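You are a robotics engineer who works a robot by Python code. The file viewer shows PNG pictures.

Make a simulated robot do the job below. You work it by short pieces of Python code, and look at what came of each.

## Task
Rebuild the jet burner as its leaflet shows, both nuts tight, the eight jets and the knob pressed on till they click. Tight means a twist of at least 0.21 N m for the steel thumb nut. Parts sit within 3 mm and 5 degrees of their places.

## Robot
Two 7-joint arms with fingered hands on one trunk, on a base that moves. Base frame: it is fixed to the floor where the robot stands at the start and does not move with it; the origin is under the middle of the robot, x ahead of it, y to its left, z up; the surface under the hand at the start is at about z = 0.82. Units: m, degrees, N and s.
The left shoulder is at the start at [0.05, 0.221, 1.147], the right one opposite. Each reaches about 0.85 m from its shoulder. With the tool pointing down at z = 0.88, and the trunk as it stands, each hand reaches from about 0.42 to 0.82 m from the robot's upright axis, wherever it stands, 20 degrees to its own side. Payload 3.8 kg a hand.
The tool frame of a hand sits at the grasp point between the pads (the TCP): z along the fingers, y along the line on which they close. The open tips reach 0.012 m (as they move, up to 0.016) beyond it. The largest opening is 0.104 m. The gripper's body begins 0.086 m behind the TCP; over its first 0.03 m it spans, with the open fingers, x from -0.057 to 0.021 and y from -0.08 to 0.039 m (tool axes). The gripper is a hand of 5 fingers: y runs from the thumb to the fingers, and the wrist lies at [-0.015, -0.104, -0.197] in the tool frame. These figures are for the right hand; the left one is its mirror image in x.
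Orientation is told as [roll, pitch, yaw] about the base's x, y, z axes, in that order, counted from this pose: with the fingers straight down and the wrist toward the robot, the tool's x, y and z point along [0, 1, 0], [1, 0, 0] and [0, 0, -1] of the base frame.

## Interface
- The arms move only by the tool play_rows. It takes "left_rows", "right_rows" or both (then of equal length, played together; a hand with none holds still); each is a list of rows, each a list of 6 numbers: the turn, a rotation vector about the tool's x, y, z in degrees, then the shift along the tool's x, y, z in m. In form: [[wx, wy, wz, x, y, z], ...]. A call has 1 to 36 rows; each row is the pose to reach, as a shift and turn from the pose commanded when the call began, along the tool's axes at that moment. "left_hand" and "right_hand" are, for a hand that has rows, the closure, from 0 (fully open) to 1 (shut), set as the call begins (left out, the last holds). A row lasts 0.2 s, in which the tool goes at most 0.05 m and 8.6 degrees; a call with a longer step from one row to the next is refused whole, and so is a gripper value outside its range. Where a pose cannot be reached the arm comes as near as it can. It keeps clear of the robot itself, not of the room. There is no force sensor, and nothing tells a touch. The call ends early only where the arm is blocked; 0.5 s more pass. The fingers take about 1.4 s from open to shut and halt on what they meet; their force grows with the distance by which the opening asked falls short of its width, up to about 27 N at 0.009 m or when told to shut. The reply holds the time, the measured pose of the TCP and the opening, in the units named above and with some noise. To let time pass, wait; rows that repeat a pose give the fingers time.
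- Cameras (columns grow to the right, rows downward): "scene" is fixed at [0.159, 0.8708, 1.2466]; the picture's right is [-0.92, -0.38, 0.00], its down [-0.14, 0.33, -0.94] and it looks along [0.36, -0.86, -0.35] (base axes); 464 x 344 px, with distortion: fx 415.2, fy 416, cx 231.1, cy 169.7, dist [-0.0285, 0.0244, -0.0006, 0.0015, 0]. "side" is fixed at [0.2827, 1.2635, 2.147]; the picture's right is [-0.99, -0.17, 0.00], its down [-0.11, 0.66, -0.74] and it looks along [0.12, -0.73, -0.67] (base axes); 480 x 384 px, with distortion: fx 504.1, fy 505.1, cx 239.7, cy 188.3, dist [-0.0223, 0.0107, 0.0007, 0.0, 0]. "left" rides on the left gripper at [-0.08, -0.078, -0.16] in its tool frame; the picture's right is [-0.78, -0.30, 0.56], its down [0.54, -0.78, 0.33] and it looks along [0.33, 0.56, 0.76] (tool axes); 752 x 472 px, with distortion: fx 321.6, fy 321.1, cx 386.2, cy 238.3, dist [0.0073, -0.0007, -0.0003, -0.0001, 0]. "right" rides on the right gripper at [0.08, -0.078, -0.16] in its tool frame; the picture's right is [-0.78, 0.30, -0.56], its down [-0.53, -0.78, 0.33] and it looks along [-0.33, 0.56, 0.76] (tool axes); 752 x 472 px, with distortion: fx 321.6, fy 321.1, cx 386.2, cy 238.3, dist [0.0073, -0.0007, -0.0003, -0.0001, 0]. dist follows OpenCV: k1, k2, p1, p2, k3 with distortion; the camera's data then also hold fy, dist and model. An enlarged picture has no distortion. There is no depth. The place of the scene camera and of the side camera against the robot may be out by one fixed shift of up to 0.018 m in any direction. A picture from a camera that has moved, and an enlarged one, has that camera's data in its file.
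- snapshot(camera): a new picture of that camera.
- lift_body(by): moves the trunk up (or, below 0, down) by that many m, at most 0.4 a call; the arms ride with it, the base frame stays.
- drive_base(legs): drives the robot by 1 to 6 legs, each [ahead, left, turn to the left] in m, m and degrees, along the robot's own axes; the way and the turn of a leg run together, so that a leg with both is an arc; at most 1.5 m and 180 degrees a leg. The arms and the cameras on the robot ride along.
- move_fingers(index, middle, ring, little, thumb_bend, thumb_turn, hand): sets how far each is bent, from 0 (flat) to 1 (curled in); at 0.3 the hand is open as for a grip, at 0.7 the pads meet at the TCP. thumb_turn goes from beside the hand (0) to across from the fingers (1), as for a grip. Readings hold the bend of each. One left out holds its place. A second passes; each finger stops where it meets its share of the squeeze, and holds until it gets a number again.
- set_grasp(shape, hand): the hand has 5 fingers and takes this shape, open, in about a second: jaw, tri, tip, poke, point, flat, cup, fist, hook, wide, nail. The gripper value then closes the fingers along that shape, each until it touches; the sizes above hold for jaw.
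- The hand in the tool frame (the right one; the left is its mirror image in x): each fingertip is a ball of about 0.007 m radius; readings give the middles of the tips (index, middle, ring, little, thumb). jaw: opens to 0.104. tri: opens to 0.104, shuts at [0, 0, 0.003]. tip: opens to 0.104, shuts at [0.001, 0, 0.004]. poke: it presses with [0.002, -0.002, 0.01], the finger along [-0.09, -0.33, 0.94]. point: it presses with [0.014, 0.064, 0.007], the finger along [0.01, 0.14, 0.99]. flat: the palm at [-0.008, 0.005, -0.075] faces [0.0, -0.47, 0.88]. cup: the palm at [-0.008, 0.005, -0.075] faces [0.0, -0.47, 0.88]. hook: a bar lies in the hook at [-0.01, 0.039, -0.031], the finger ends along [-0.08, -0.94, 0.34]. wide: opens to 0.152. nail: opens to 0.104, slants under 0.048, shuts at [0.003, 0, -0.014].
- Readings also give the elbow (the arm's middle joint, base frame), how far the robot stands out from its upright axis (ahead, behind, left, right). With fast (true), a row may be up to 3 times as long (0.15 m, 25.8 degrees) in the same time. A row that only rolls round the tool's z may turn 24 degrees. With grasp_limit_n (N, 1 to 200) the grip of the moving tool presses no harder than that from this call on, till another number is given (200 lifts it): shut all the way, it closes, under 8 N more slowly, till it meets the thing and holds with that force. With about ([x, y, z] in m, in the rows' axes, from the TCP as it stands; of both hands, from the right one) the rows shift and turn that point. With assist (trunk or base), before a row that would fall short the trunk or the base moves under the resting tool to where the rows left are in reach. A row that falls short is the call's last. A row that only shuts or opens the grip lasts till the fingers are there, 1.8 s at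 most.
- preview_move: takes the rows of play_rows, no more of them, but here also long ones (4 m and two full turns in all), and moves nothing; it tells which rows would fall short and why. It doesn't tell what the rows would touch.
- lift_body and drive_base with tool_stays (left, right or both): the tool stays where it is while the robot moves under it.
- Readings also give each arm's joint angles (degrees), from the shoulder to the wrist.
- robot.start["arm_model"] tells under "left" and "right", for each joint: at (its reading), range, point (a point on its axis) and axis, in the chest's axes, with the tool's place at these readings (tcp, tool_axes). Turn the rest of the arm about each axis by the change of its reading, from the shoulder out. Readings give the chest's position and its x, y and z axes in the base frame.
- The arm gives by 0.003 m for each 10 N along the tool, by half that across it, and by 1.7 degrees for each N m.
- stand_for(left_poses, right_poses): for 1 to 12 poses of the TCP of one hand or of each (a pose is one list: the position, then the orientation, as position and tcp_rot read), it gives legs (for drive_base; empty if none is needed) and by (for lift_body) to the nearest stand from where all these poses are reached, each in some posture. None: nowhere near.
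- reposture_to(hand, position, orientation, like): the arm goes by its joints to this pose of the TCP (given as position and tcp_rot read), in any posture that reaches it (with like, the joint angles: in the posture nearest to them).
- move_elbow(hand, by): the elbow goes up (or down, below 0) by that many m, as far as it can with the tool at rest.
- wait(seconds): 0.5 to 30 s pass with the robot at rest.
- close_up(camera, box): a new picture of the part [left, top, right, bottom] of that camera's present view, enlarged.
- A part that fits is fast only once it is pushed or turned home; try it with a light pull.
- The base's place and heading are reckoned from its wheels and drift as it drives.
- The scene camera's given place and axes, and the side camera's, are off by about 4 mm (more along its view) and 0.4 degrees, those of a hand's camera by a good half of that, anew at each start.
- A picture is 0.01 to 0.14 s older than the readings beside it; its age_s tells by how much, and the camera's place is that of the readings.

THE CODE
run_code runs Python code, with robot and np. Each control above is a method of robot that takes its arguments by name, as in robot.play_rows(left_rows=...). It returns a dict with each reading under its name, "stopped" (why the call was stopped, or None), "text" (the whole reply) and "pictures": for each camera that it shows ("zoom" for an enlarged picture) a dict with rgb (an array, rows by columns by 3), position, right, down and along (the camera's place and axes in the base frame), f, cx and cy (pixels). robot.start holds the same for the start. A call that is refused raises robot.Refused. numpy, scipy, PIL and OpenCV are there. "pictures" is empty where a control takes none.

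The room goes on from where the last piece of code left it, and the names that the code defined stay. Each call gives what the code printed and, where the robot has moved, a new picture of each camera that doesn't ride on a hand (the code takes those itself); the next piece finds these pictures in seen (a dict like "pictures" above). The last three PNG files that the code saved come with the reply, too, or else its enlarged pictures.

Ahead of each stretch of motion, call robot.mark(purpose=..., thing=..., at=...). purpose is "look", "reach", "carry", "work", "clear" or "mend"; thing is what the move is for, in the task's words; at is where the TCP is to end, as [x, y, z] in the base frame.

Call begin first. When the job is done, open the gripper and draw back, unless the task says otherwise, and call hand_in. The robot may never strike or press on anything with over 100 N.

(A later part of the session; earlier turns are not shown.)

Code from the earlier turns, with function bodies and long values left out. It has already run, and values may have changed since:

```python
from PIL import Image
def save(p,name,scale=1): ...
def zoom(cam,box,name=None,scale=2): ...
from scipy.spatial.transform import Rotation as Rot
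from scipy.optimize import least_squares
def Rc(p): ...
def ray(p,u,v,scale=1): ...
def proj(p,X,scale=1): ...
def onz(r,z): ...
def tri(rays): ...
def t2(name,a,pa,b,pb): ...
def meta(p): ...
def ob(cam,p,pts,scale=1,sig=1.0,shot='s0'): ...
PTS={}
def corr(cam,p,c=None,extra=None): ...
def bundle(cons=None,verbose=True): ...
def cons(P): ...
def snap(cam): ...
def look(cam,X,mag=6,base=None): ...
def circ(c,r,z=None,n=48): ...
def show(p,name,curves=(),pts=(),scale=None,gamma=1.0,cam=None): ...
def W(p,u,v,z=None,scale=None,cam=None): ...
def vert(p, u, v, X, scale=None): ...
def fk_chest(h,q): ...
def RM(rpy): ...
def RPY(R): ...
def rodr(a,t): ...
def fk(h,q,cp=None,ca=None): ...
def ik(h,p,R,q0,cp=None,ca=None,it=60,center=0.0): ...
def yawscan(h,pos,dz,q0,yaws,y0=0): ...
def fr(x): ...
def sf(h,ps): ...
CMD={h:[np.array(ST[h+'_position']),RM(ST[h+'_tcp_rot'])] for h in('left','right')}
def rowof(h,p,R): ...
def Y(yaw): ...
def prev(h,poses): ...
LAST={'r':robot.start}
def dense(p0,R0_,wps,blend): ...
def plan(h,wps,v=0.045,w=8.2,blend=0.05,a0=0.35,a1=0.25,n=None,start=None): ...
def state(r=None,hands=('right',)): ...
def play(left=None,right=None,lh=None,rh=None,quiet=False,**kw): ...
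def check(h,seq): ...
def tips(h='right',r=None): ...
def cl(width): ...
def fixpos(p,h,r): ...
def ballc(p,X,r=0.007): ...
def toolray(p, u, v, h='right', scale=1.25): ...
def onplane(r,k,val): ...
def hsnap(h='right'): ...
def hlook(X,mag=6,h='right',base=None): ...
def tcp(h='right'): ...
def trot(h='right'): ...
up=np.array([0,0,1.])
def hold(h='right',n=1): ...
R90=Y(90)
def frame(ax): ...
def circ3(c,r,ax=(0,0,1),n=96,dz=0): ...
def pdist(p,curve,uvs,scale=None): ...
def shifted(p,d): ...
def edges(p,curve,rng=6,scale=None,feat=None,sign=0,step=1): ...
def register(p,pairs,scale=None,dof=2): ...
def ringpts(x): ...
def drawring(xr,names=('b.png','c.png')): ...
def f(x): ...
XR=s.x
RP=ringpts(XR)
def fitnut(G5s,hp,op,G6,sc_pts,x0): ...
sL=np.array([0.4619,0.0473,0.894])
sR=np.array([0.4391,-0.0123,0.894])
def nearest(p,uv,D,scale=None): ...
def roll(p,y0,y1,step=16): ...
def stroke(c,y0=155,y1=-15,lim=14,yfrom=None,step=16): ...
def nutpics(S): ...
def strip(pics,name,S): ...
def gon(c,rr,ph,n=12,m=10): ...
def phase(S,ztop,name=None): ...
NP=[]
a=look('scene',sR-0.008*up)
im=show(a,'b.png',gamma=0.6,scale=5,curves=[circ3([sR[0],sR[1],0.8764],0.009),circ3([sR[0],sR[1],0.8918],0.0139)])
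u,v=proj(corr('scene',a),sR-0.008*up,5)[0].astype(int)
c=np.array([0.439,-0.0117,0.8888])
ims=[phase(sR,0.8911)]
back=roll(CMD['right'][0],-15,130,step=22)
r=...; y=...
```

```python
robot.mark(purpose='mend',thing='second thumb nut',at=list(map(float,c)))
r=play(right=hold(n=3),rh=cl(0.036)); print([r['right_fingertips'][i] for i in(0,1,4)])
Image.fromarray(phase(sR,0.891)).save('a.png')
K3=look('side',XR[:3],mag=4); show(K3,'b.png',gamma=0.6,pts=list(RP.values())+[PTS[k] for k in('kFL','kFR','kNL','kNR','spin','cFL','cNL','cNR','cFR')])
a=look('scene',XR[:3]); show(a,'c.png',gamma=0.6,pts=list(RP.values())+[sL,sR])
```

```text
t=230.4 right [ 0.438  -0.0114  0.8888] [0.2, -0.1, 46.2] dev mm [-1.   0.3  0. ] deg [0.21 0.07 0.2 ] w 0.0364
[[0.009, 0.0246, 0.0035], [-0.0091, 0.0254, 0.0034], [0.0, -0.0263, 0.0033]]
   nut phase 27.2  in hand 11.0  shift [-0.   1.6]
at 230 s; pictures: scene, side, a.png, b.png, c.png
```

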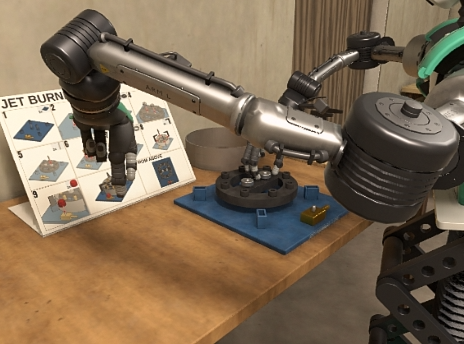

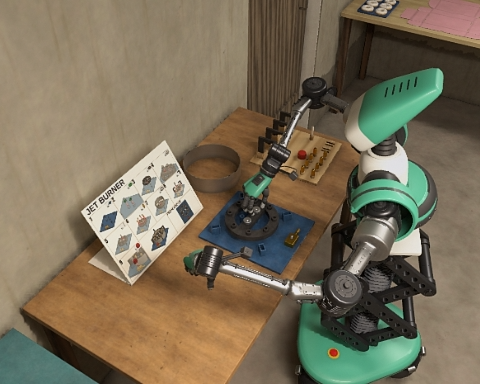

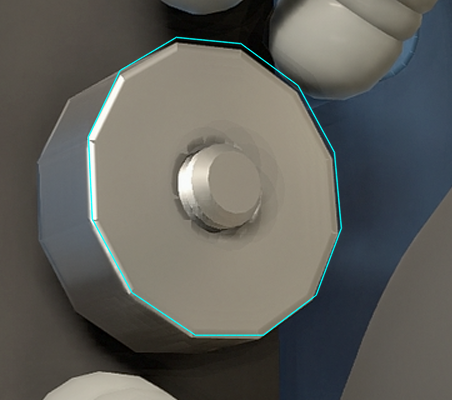

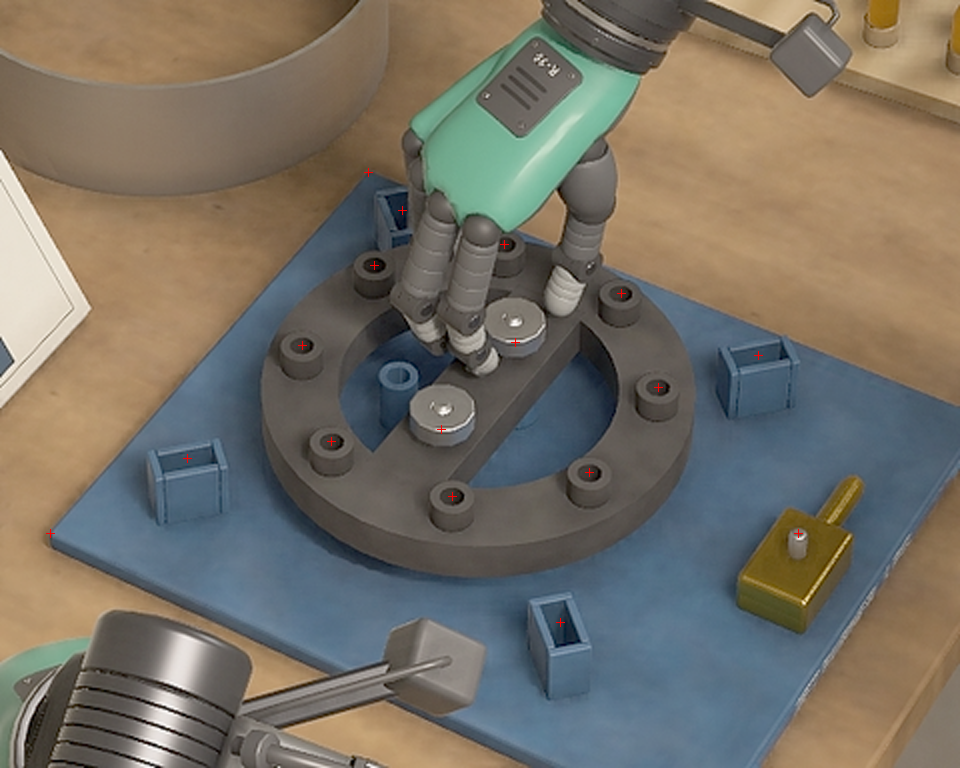

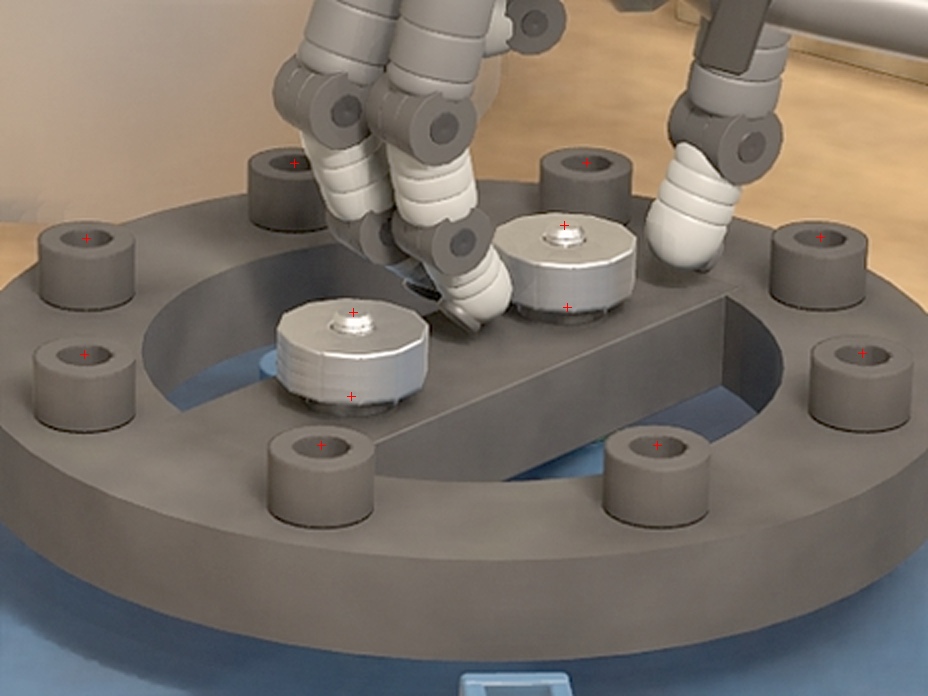

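```python
robot.mark(purpose='work',thing='second thumb nut',at=list(map(float,c)))
def about(cn,yaw,off=0.002): R=Y(yaw); return (cn+off*R[:,0],R)
cn=np.array([0.439,-0.0117,0.8885])
r=play(right=[about(cn,46)]*2,quiet=True)
r=play(right=hold(n=3),rh=1.0,grasp_limit_n=200); print([r['right_fingertips'][i] for i in(0,1,4)])
ims=[phase(sR,0.891)]
r=play(right=[about(cn,y) for y in(43,37,31,27)]); print([r['right_fingertips'][i] for i in(0,1,4)])
ims.append(phase(sR,0.891))
Image.fromarray(np.hstack(ims)).save('a.png')
```

```text
t=232.7 right [ 0.4374 -0.0102  0.8885] [0.1, -0.1, 46.2] dev mm [-0.2  0.1  0. ] deg [0.14 0.   0.2 ] w 0.0197
[[0.0092, 0.0167, 0.0043], [-0.0089, 0.0174, 0.0039], [0.0003, -0.0187, 0.0024]]
   nut phase 26.0  in hand 9.8  shift [-0.6  1.5]
t=234.0 right [ 0.4351 -0.0076  0.8895] [0.3, -0.4, 27.6] dev mm [-3.   2.3  1. ] deg [ 0.45 -0.22  0.6 ] w 0.0174
[[0.0077, 0.0134, 0.0036], [-0.0096, 0.0178, 0.0041], [-0.0022, -0.0163, 0.0017]]
   nut phase 25.6  in hand 28.0  shift [-1.   1.7]
at 234 s; pictures: scene, side, a.png
```

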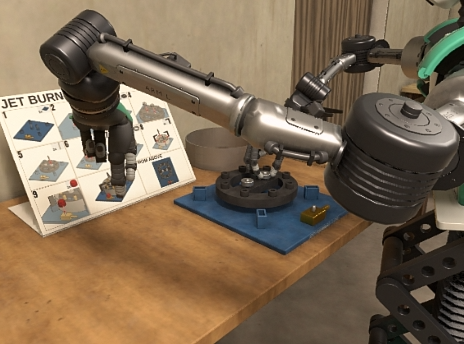

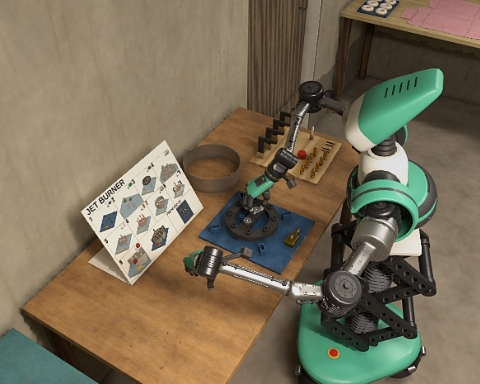

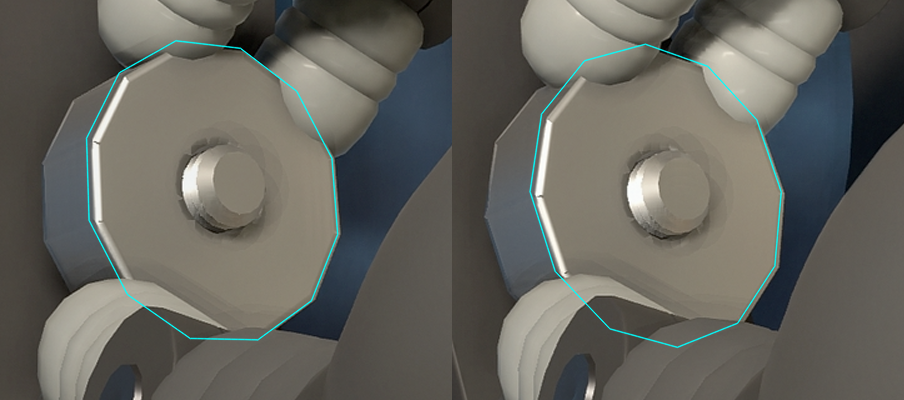

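```python
r=play(right=[about(cn,y) for y in(23,18,13)]); print([r['right_fingertips'][i] for i in(0,1,4)])
ims=ims[-1:]+[phase(sR,0.891)]
Image.fromarray(np.hstack(ims)).save('a.png')
```

```text
t=235.1 right [ 0.4361 -0.0054  0.8888] [0.4, 0.0, 13.6] dev mm [-2.5  4.4  0.3] deg [0.39 0.09 0.6 ] w 0.0175
[[0.0074, 0.0123, 0.0016], [-0.0091, 0.0184, 0.0042], [-0.0039, -0.0174, 0.0021]]
   nut phase 24.2  in hand 10.6  shift [-0.3  0.9]
at 235 s; pictures: scene, side, a.png
```

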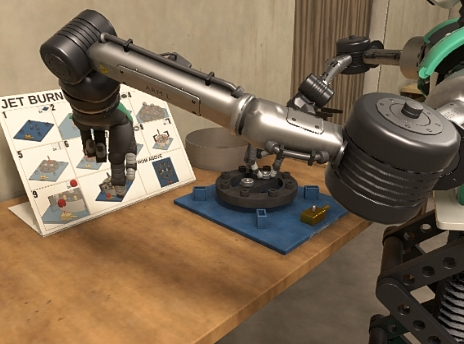

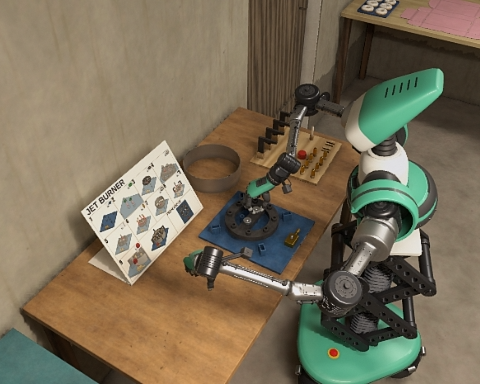

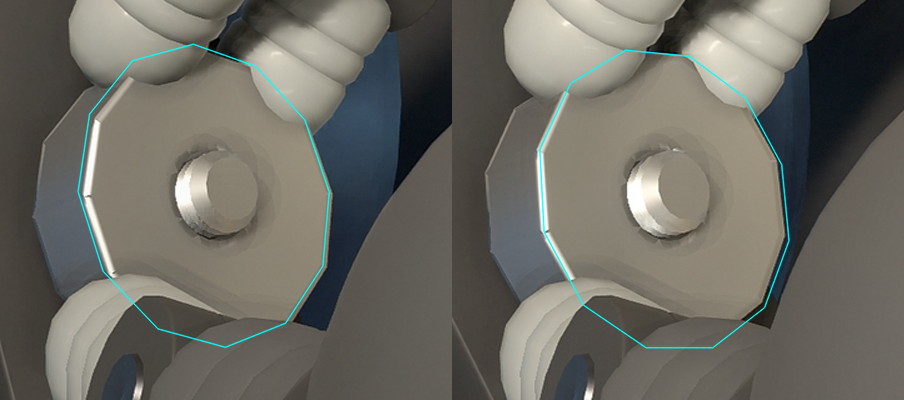

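```python
r=play(right=[about(cn,y,0.001) for y in(10,6,2)]); print([r['right_fingertips'][i] for i in(0,1,4)])
ims=ims[-1:]+[phase(sR,0.891)]
Image.fromarray(np.hstack(ims)).save('a.png')
```

```text
t=236.4 right [ 0.4375 -0.0093  0.8886] [0.3, -0.1, 2.8] dev mm [-1.5  1.4  0.1] deg [ 0.3  -0.09  0.8 ] w 0.0158
[[0.0114, 0.0143, 0.0033], [-0.0068, 0.0185, 0.0045], [-0.0016, -0.0166, 0.0021]]
   nut phase 24.8  in hand 22.0  shift [-0.8  1.7]
at 236 s; pictures: scene, side, a.png
```

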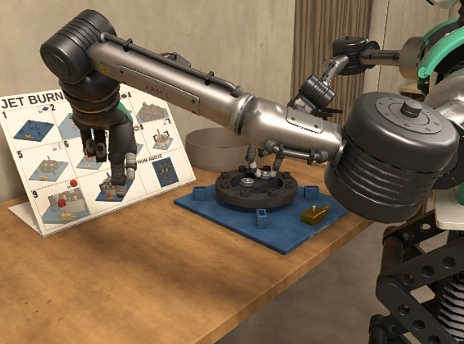

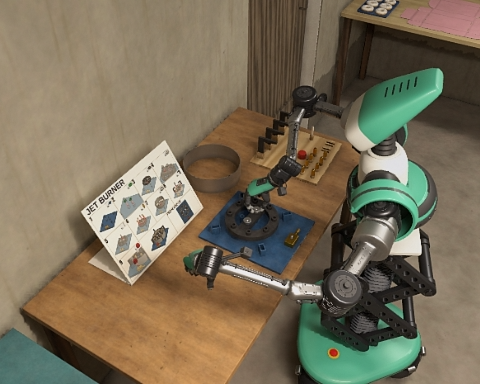

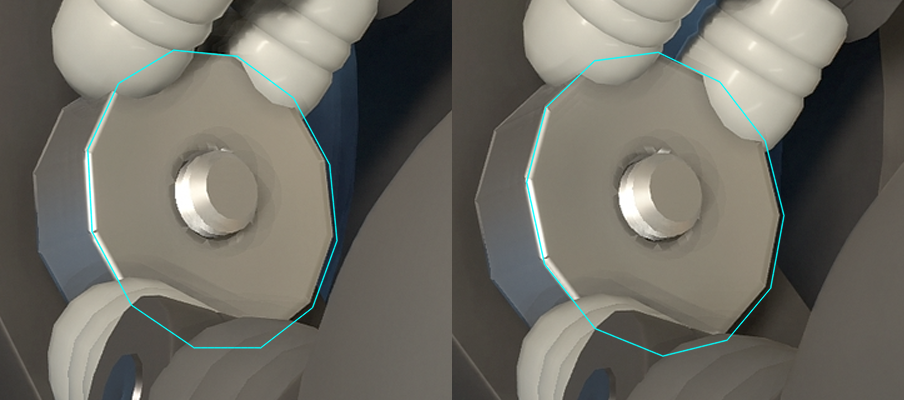

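```python
ig=PTS['igtip']; print(ig,PTS['ign'])
g=np.array([ig[0],ig[1],0.897])-0.002*R90[:,1]
c0=CMD['right'][0].copy()
robot.mark(purpose='reach',thing='igniter',at=list(map(float,g)))
r=play(right=hold(n=2)+plan('right',[(c0+0.03*up,Y(5))],v=0.02,a0=0.4,a1=1),rh=cl(0.036),quiet=True)
seq=plan('right',[(c0+[0,-0.01,0.06],Y(20),0.025),([0.40,-0.22,0.965],Y(80),0.12),(g+0.065*up,R90,0.03),(g,R90)],a0=0.6,a1=0.15)
if check('right',seq):
    r=play(right=seq,rh=cl(0.026)); print(r['right_fingertips'])
    G1=hlook(g-0.015*up,mag=3.5); show(G1,'a.png',curves=[circ(ig,0.005,z=0.902),circ(ig,0.009,z=0.856)],pts=[ig,tcp()],gamma=0.7)
    G3=look('side',g); show(G3,'b.png',gamma=0.7,pts=[ig])
    G6=look('side',PTS['ign']); show(G6,'c.png',gamma=0.7,pts=[PTS['ign']],curves=[circ(PTS['ign'],0.0087)])
```

```text
[ 0.2695 -0.543   0.9148] [0.489  0.0024 0.8623]
t=243.4 right [ 0.2697 -0.5446  0.8977] [0.0, 0.0, 90.0] dev mm [0.2 0.4 0.7] deg [0. 0. 0.] w 0.024
[[0.0093, 0.0198, 0.0045], [-0.0088, 0.0202, 0.004], [-0.0245, -0.0071, -0.0546], [-0.0369, -0.0079, -0.0627], [0.0006, -0.0211, 0.003]]
at 243 s; pictures: scene, side, a.png, b.png, c.png
```

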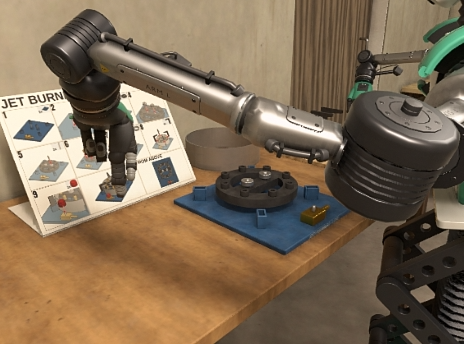

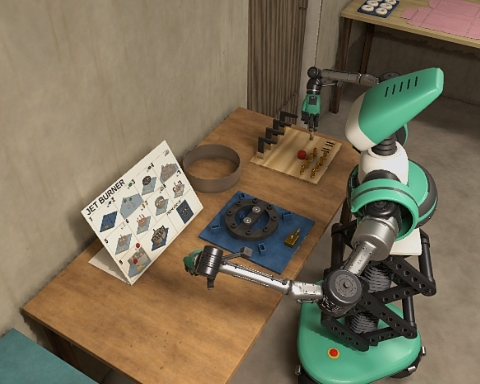

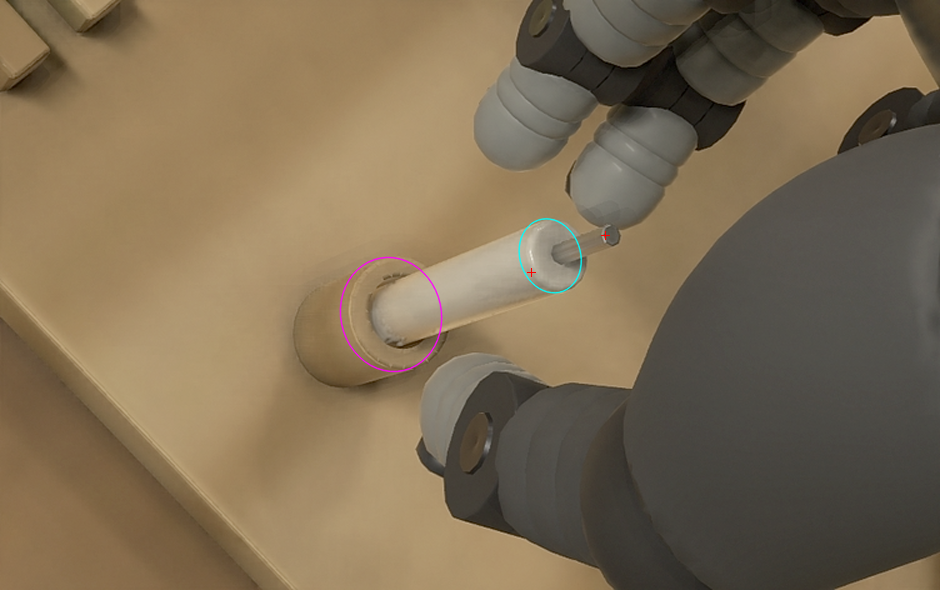

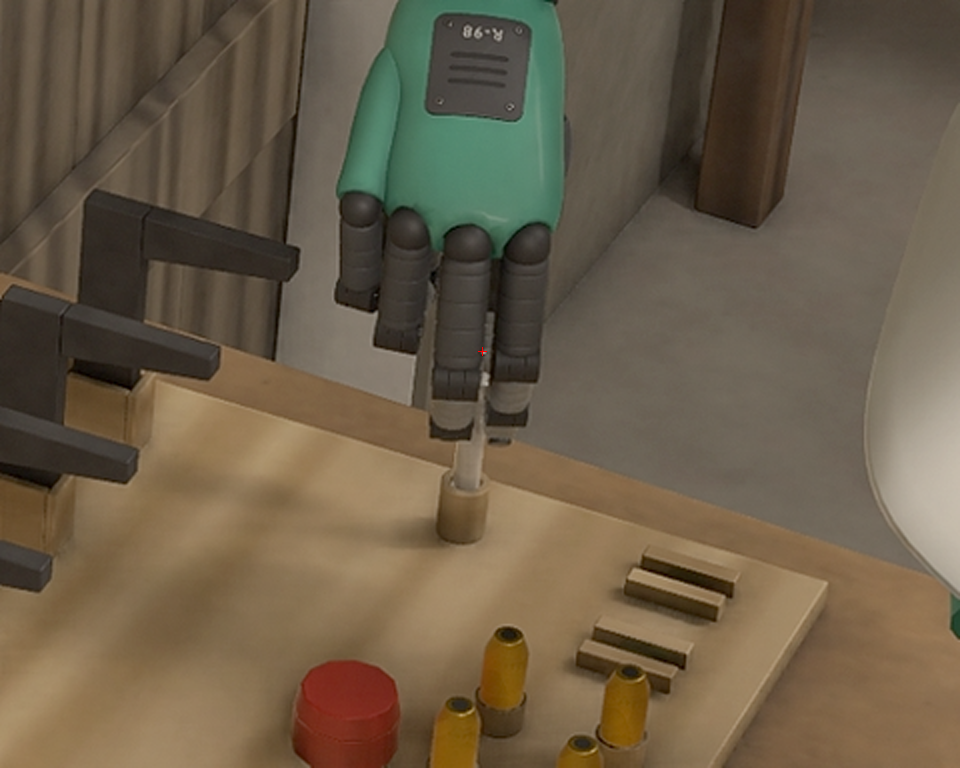

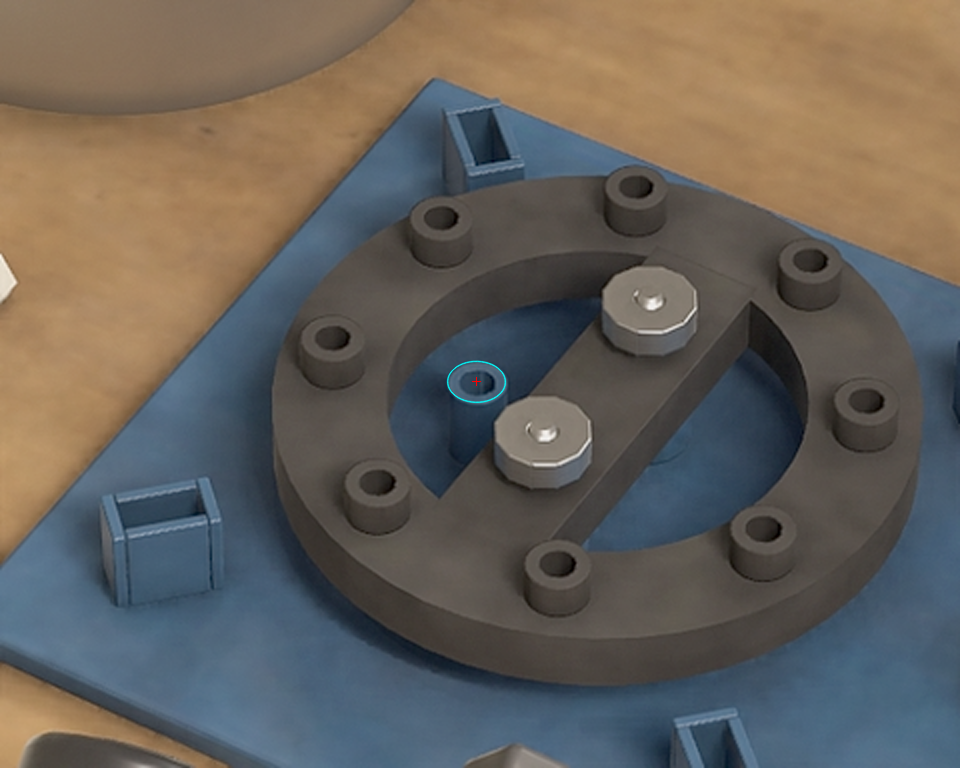

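```python
r=play(right=hold(),rh=1.0,grasp_limit_n=6); print(r['right_fingertips'])
G1=hlook(g-0.015*up,mag=3.5); show(G1,'a.png',curves=[circ(ig,0.005,z=0.902),circ(ig,0.009,z=0.856)],pts=[ig,tcp()],gamma=0.7)
```

```text
t=244.7 right [ 0.2697 -0.5446  0.8981] [0.0, 0.0, 90.0] dev mm [0.2 0.4 1.1] deg [0. 0. 0.] w 0.0001
[[0.01, 0.0037, 0.0049], [-0.0092, 0.0092, 0.0035], [-0.0254, -0.007, -0.0563], [-0.0353, -0.0088, -0.0632], [-0.0008, -0.0084, 0.0034]]
at 245 s; pictures: scene, side, a.png
```

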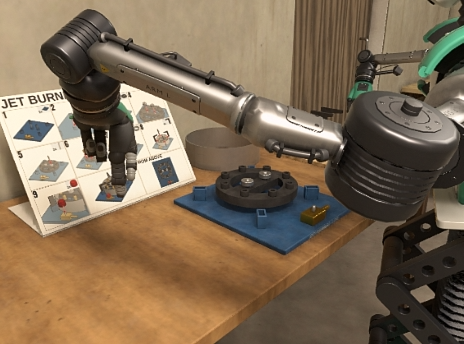

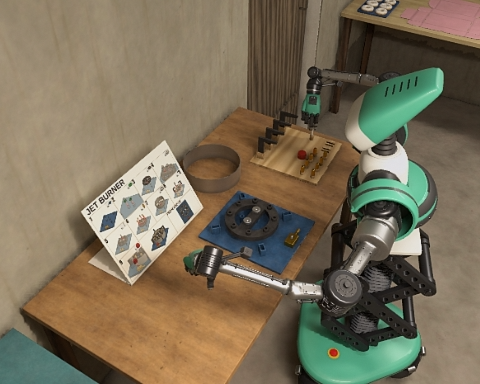

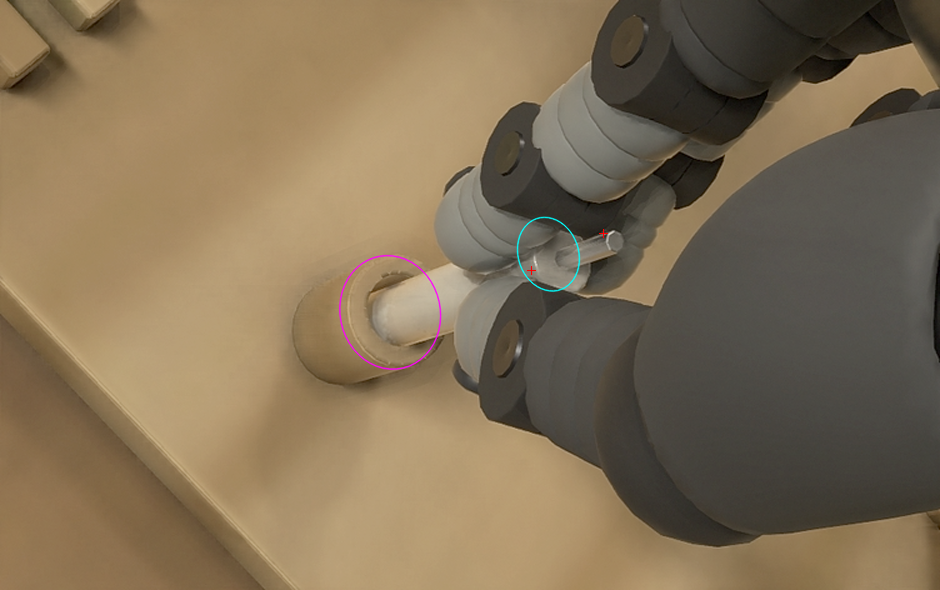

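```python
IG=PTS['ign']; R65=Y(65)
robot.mark(purpose='carry',thing='igniter',at=[float(IG[0]),float(IG[1]),0.897])
r=play(right=plan('right',[(g+0.03*up,R90)],v=0.012,a0=0.4,a1=1)); print(r['right_fingertips'])
G1=hlook(tcp()-0.02*up,mag=3.5); show(G1,'c.png',gamma=0.7)
a=G1['rgb'].astype(float); u,v=proj(corr('right',G1),tcp()-0.04*up)[0].astype(int); px=a[v-3:v+4,u-3:u+4].mean((0,1)); print(px)
if px[2]/px[0]>0.7:
    h0=np.array([IG[0],IG[1],0.934])
    seq=plan('right',[(g+0.09*up,R90,0.03),([0.35,-0.33,0.99],Y(88),0.1),([0.45,-0.10,0.985],Y(70),0.06),(h0+0.045*up,R65,0.02),(h0,R65)],v=0.04,a0=0.5,a1=0.13)
    if check('right',seq):
        r=play(right=seq); print(r['right_fingertips'])
        G5=hlook(tcp()-0.03*up,mag=4); show(G5,'a.png',gamma=0.8,pts=[IG])
        G7=look('side',tcp()-0.04*up); show(G7,'b.png',gamma=0.7,pts=[IG])
        G6=look('scene',tcp()-0.03*up); show(G6,'c.png',gamma=0.7,pts=[IG])
```

```text
t=246.0 right [ 0.2698 -0.546   0.9274] [0.0, 0.0, 90.0] dev mm [ 0.3 -1.   0.4] deg [0. 0. 0.] w 0.0018
[[0.0088, 0.0054, 0.0031], [-0.0092, 0.0092, 0.0035], [-0.0259, -0.0046, -0.0648], [-0.0369, -0.0063, -0.0694], [0.0009, -0.0079, 0.0027]]
[157.9388 144.2449 119.0204]
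t=250.7 right [0.4908 0.0031 0.9343] [0.0, 0.0, 65.0] dev mm [1.8 0.7 0.3] deg [0. 0. 0.] w 0.0016
[[0.0097, 0.0059, 0.0035], [-0.0092, 0.0092, 0.0035], [-0.0256, -0.0058, -0.0622], [-0.0353, -0.0059, -0.0691], [-0.0012, -0.0077, 0.0024]]
at 251 s; pictures: scene, side, a.png, b.png, c.png
```

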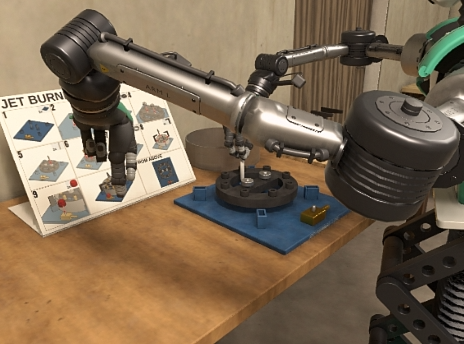

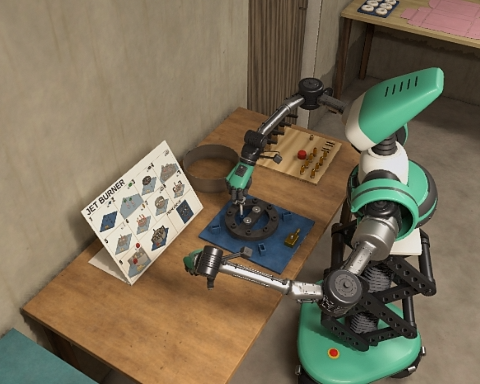

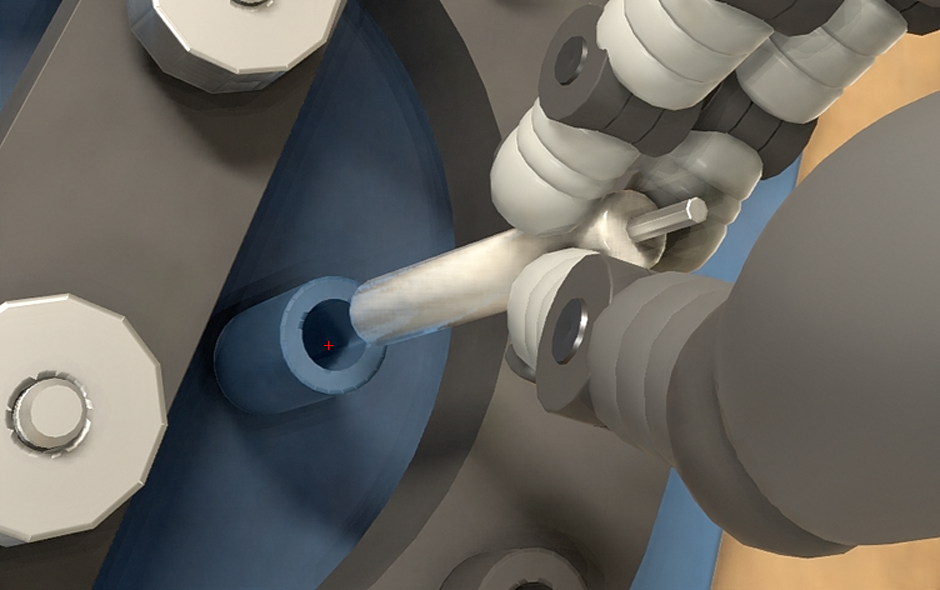

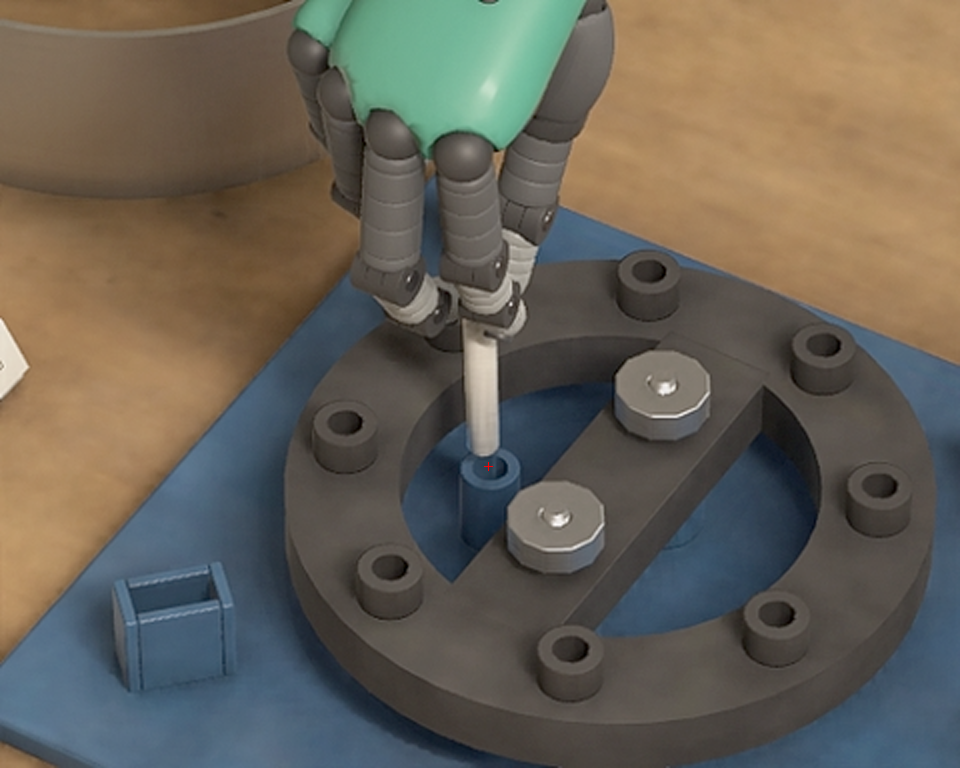

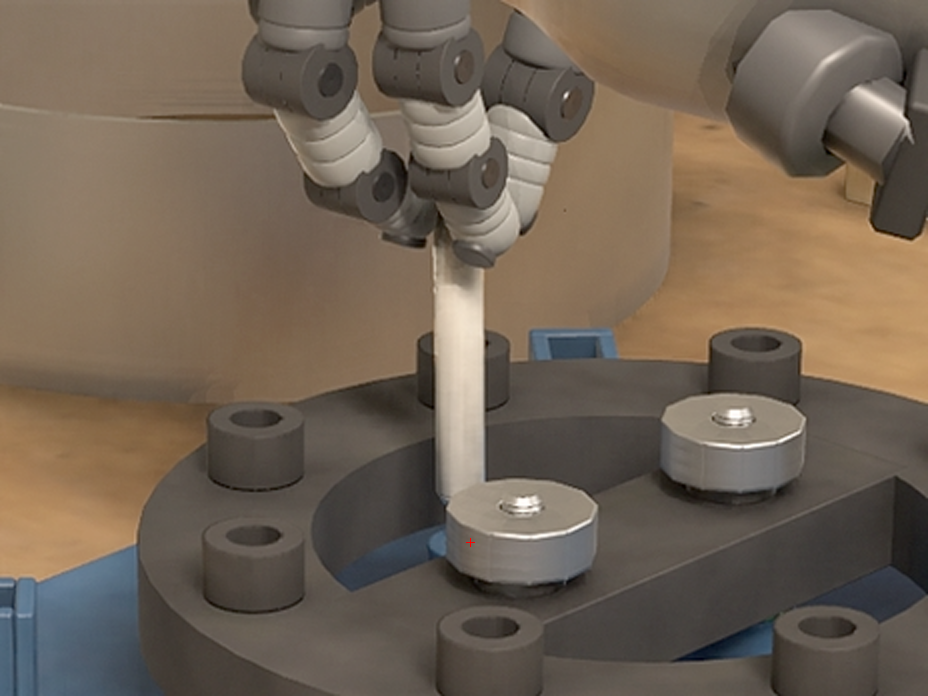

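```python
IG=np.array([0.4886,0.0023,0.8623])
G5s,d=register(G5,[(IG,(335,335)),(sR,(56,410))])
def linedist(r,c,ax):
    o,d=r; n=np.cross(d,ax); n/=np.linalg.norm(n); return (o-c)@n
def rodfit(sil,ends,x0,rad=None,top=None):
    # sil: (pic,uv,side); x: bottom centre, tilt x,y, radius
    rays=[(W(p,*uv),w) for p,uv,w in sil]
    def f(x):
        ax=np.array([x[3],x[4],1]); ax/=np.linalg.norm(ax); res=[(abs(linedist(r,x[:3],ax))-x[5])/w for r,w in rays]
        for p,uv,rr,dz in ends: res+=list(pdist(p,circ3(x[:3],rr,ax,dz=dz),np.array([uv],float))/2)
        if top: res+=list((proj(corr(top[0]['cam'],top[0]),x[:3]+x[6]*ax,1.25)[0]-top[1])/2)
        return np.array(res)
    s=least_squares(f,x0,x_scale=[1e-3]*3+[.02,.02]+[1e-3]*(len(x0)-5)); print(s.x,np.round(s.fun,1)); return s.x
sil=[(G5s,uv,0.0002) for uv in[(372,278),(450,251),(515,229),(392,344),(450,327),(505,312)]]+[(G7,uv,0.0004) for uv in[(464,340),(467,440),(497,345),(499,440)]]+[(G6,uv,0.0003) for uv in[(432,270),(436,485),(483,275),(484,475)]]
x=rodfit(sil,[(G5s,(350,308),0.0047,0.001),(G7,(484,456),0.0045,0),(G6,(440,498),0.0045,0)],[IG[0]+0.002,IG[1],0.871,0,0,0.005,0.079],top=(G5s,(696,209)))
ax=np.array([x[3],x[4],1]); print('bottom-socket',(x[:3]-IG)*1000,'tilt',np.degrees(x[3:5]))
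cv=[circ3(x[:3],x[5],ax),circ3(x[:3],x[5],ax,dz=0.067),circ3(IG,0.0055),circ3(IG,0.009)]
show(G5s,'a.png',curves=cv,gamma=0.8); show(G7,'b.png',curves=cv,gamma=0.7)
```

```text
register shift mm [-1.46 -1.45] res px 1.1
[ 0.4905  0.0041  0.8726  0.0299 -0.0143  0.005   0.0783] [ 0.6  0.  -0.7  0.3  0.   0.5 -1.2 -0.9  0.7  0.1  0.9  0.2 -0.3 -0.9 -0.1  0.5 -0.3  0.2  0.5]
bottom-socket [ 1.9142  1.8368 10.283 ] tilt [ 1.7121 -0.8177]
at 251 s; pictures: a.png, b.png
```

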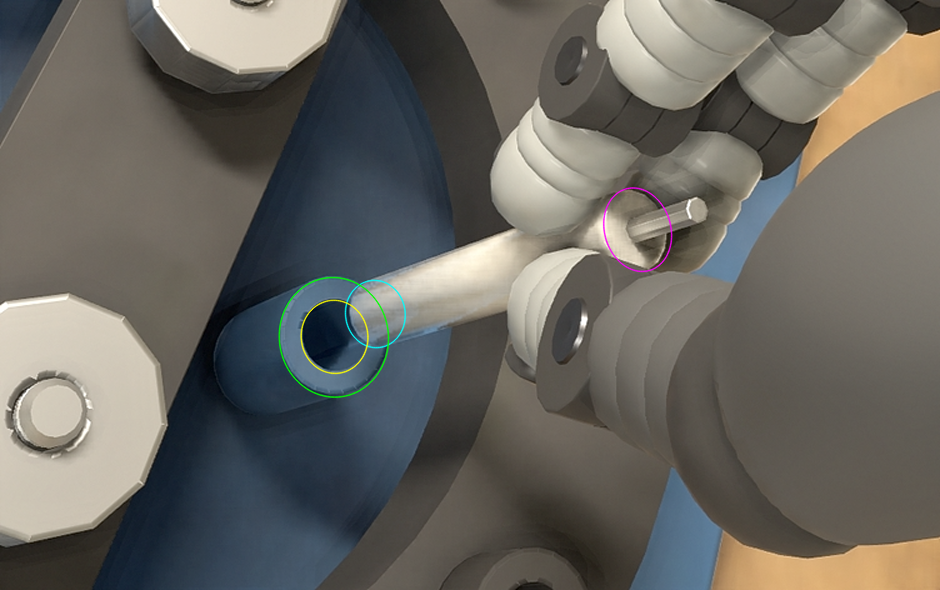

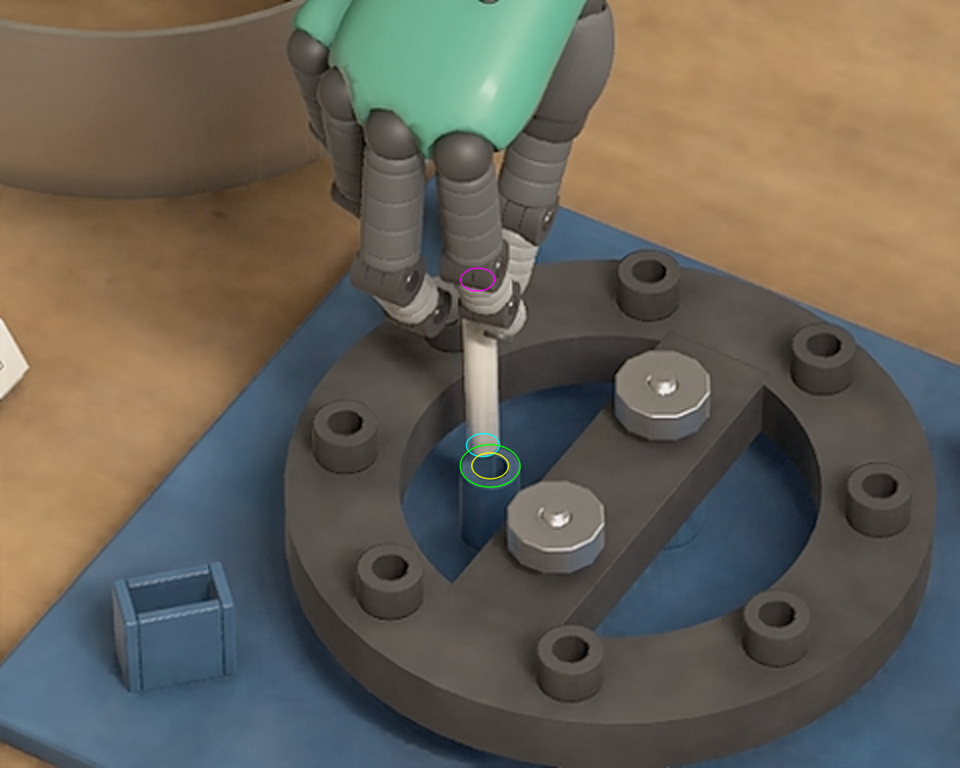

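```python
def aligned(pt,ax,target,h='right',dyaw=0):
    ax=np.array(ax,float); ax/=np.linalg.norm(ax); v=np.cross(ax,up); n=np.linalg.norm(v)
    Q=Rot.from_euler('z',dyaw,degrees=True).as_matrix()@Rot.from_rotvec(v/n*np.arcsin(n) if n>1e-9 else [0,0,0]).as_matrix()
    p,R=CMD[h]; return np.array(target)+Q@(p-np.array(pt)),Q@R
pa,Ra=aligned(x[:3],ax,IG+0.003*up)
r=play(right=plan('right',[(pa+0.003*up,Ra,0.002),(pa,Ra)],v=0.004,a0=0.8,a1=0.6))
G5=hlook(IG+0.005*up,mag=6); show(G5,'a.png',gamma=0.8)
G7=look('side',IG+0.02*up); show(G7,'b.png',gamma=0.7,pts=[IG])
```

```text
t=251.6 right [0.4845 0.0014 0.9274] [-1.8, 0.2, 64.9] dev mm [-0.7 -0.1  0.7] deg [-0.12  0.16 -0.1 ] w 0.0016
at 252 s; pictures: scene, side, a.png, b.png
```

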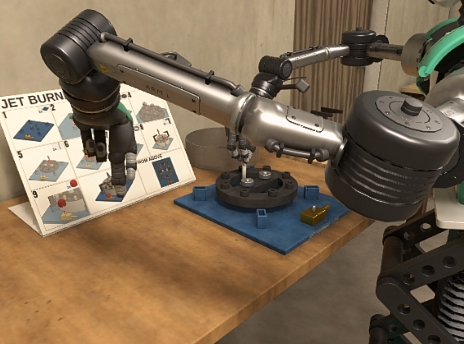

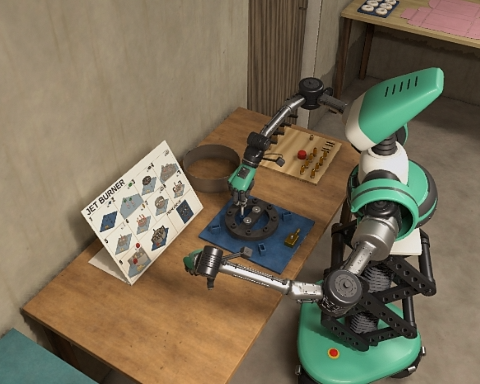

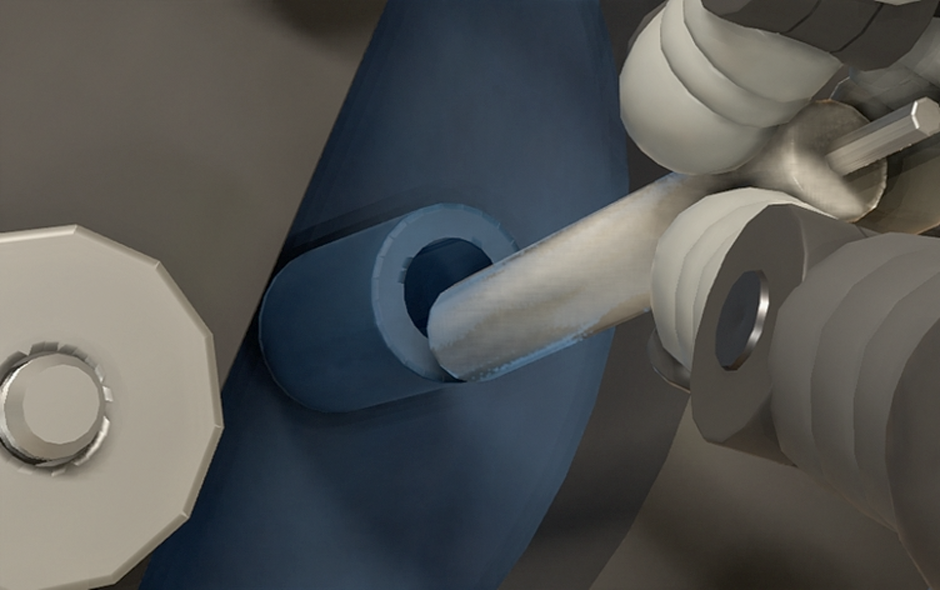

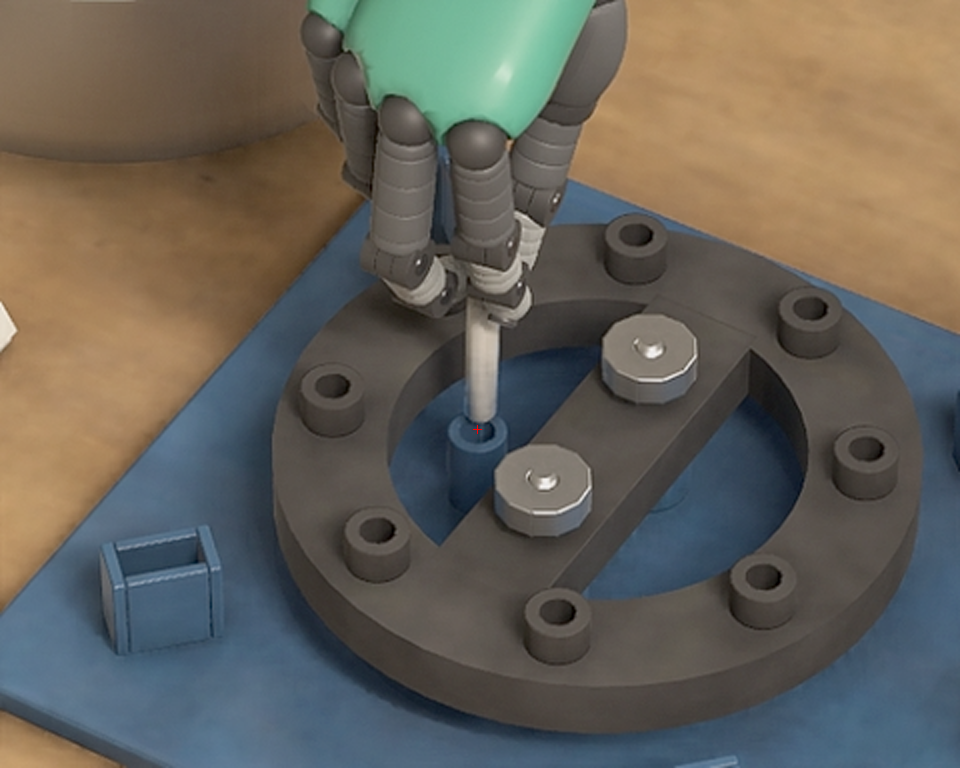

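```python
G6=look('scene',IG+0.035*up)
G5s,d=register(G5,[(IG,(453,293)),(sR,(59,404))])
sil=[(G5s,uv,0.0002) for uv in[(450,288),(560,232),(670,176),(490,378),(570,346),(645,311)]]+[(G7,uv,0.0004) for uv in[(466,325),(466,405),(499,330),(497,405)]]
x=rodfit(sil,[(G5s,(428,328),0.0047,0.001),(G7,(482,423),0.0045,0)],[IG[0],IG[1]-0.004,0.866,0,0,0.005,0.079],top=(G5s,(926,116)))
ax=np.array([x[3],x[4],1]); print('bottom-socket',(x[:3]-IG)*1000,'tilt',np.degrees(x[3:5]))
cv=[circ3(x[:3],x[5],ax),circ3(x[:3],x[5],ax,dz=0.04),circ3(IG,0.0055),circ3(IG,0.009)]
show(G5s,'a.png',curves=cv,gamma=0.8); show(G6,'b.png',curves=cv,gamma=0.7); print(LAST['r']['right_fingertips'])
```

```text
register shift mm [-0.5  -0.66] res px 1.9
[ 0.4883 -0.0022  0.8661 -0.0218  0.0807  0.0048  0.0778] [ 0.1 -0.1 -0.2 -0.5  0.8 -0.   0.2 -0.8  0.2  0.1 -0.5  1.   0.1  0.2]
bottom-socket [-0.2689 -4.5179  3.8457] tilt [-1.2466  4.6255]
[[0.0097, 0.0059, 0.0035], [-0.0092, 0.0092, 0.0035], [-0.0247, -0.0053, -0.0634], [-0.0372, -0.0057, -0.0679], [-0.0002, -0.0081, 0.0029]]
at 252 s; pictures: a.png, b.png
```

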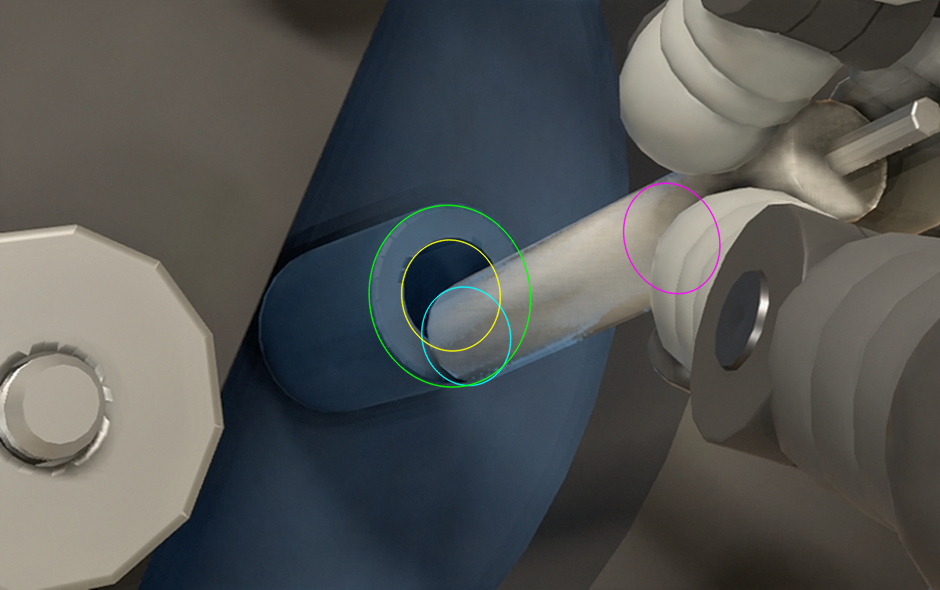

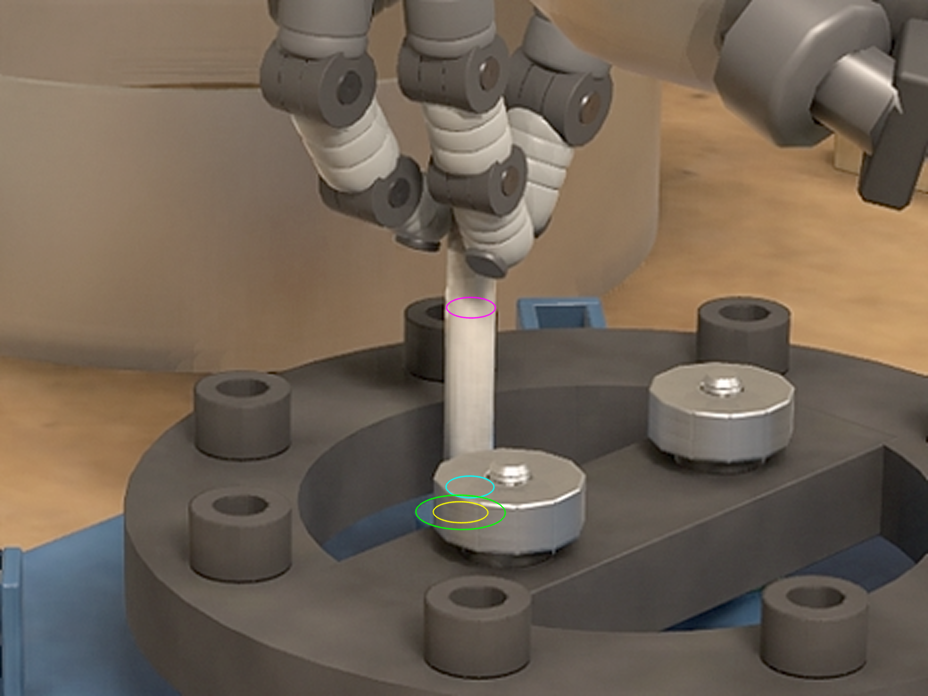

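```python
p,R=CMD['right']; pa=p+np.array([0.0003,0.0045,-0.002])
r=play(right=plan('right',[(pa,R)],v=0.003,a0=0.8,a1=0.6)); print(r['right_fingertips'])
G5=hlook(IG+0.005*up,mag=6); show(G5,'a.png',gamma=0.8)
G7=look('side',IG+0.02*up); show(G7,'b.png',gamma=0.7,pts=[IG])
```

```text
t=252.5 right [0.4843 0.0066 0.9259] [-1.8, 0.2, 64.9] dev mm [-1.2  0.6  1.2] deg [-0.12  0.16 -0.1 ] w 0.0016
[[0.0097, 0.0059, 0.0035], [-0.0092, 0.0092, 0.0035], [-0.0247, -0.0053, -0.0634], [-0.0372, -0.0057, -0.0679], [-0.0002, -0.0081, 0.0029]]
at 252 s; pictures: scene, side, a.png, b.png
```

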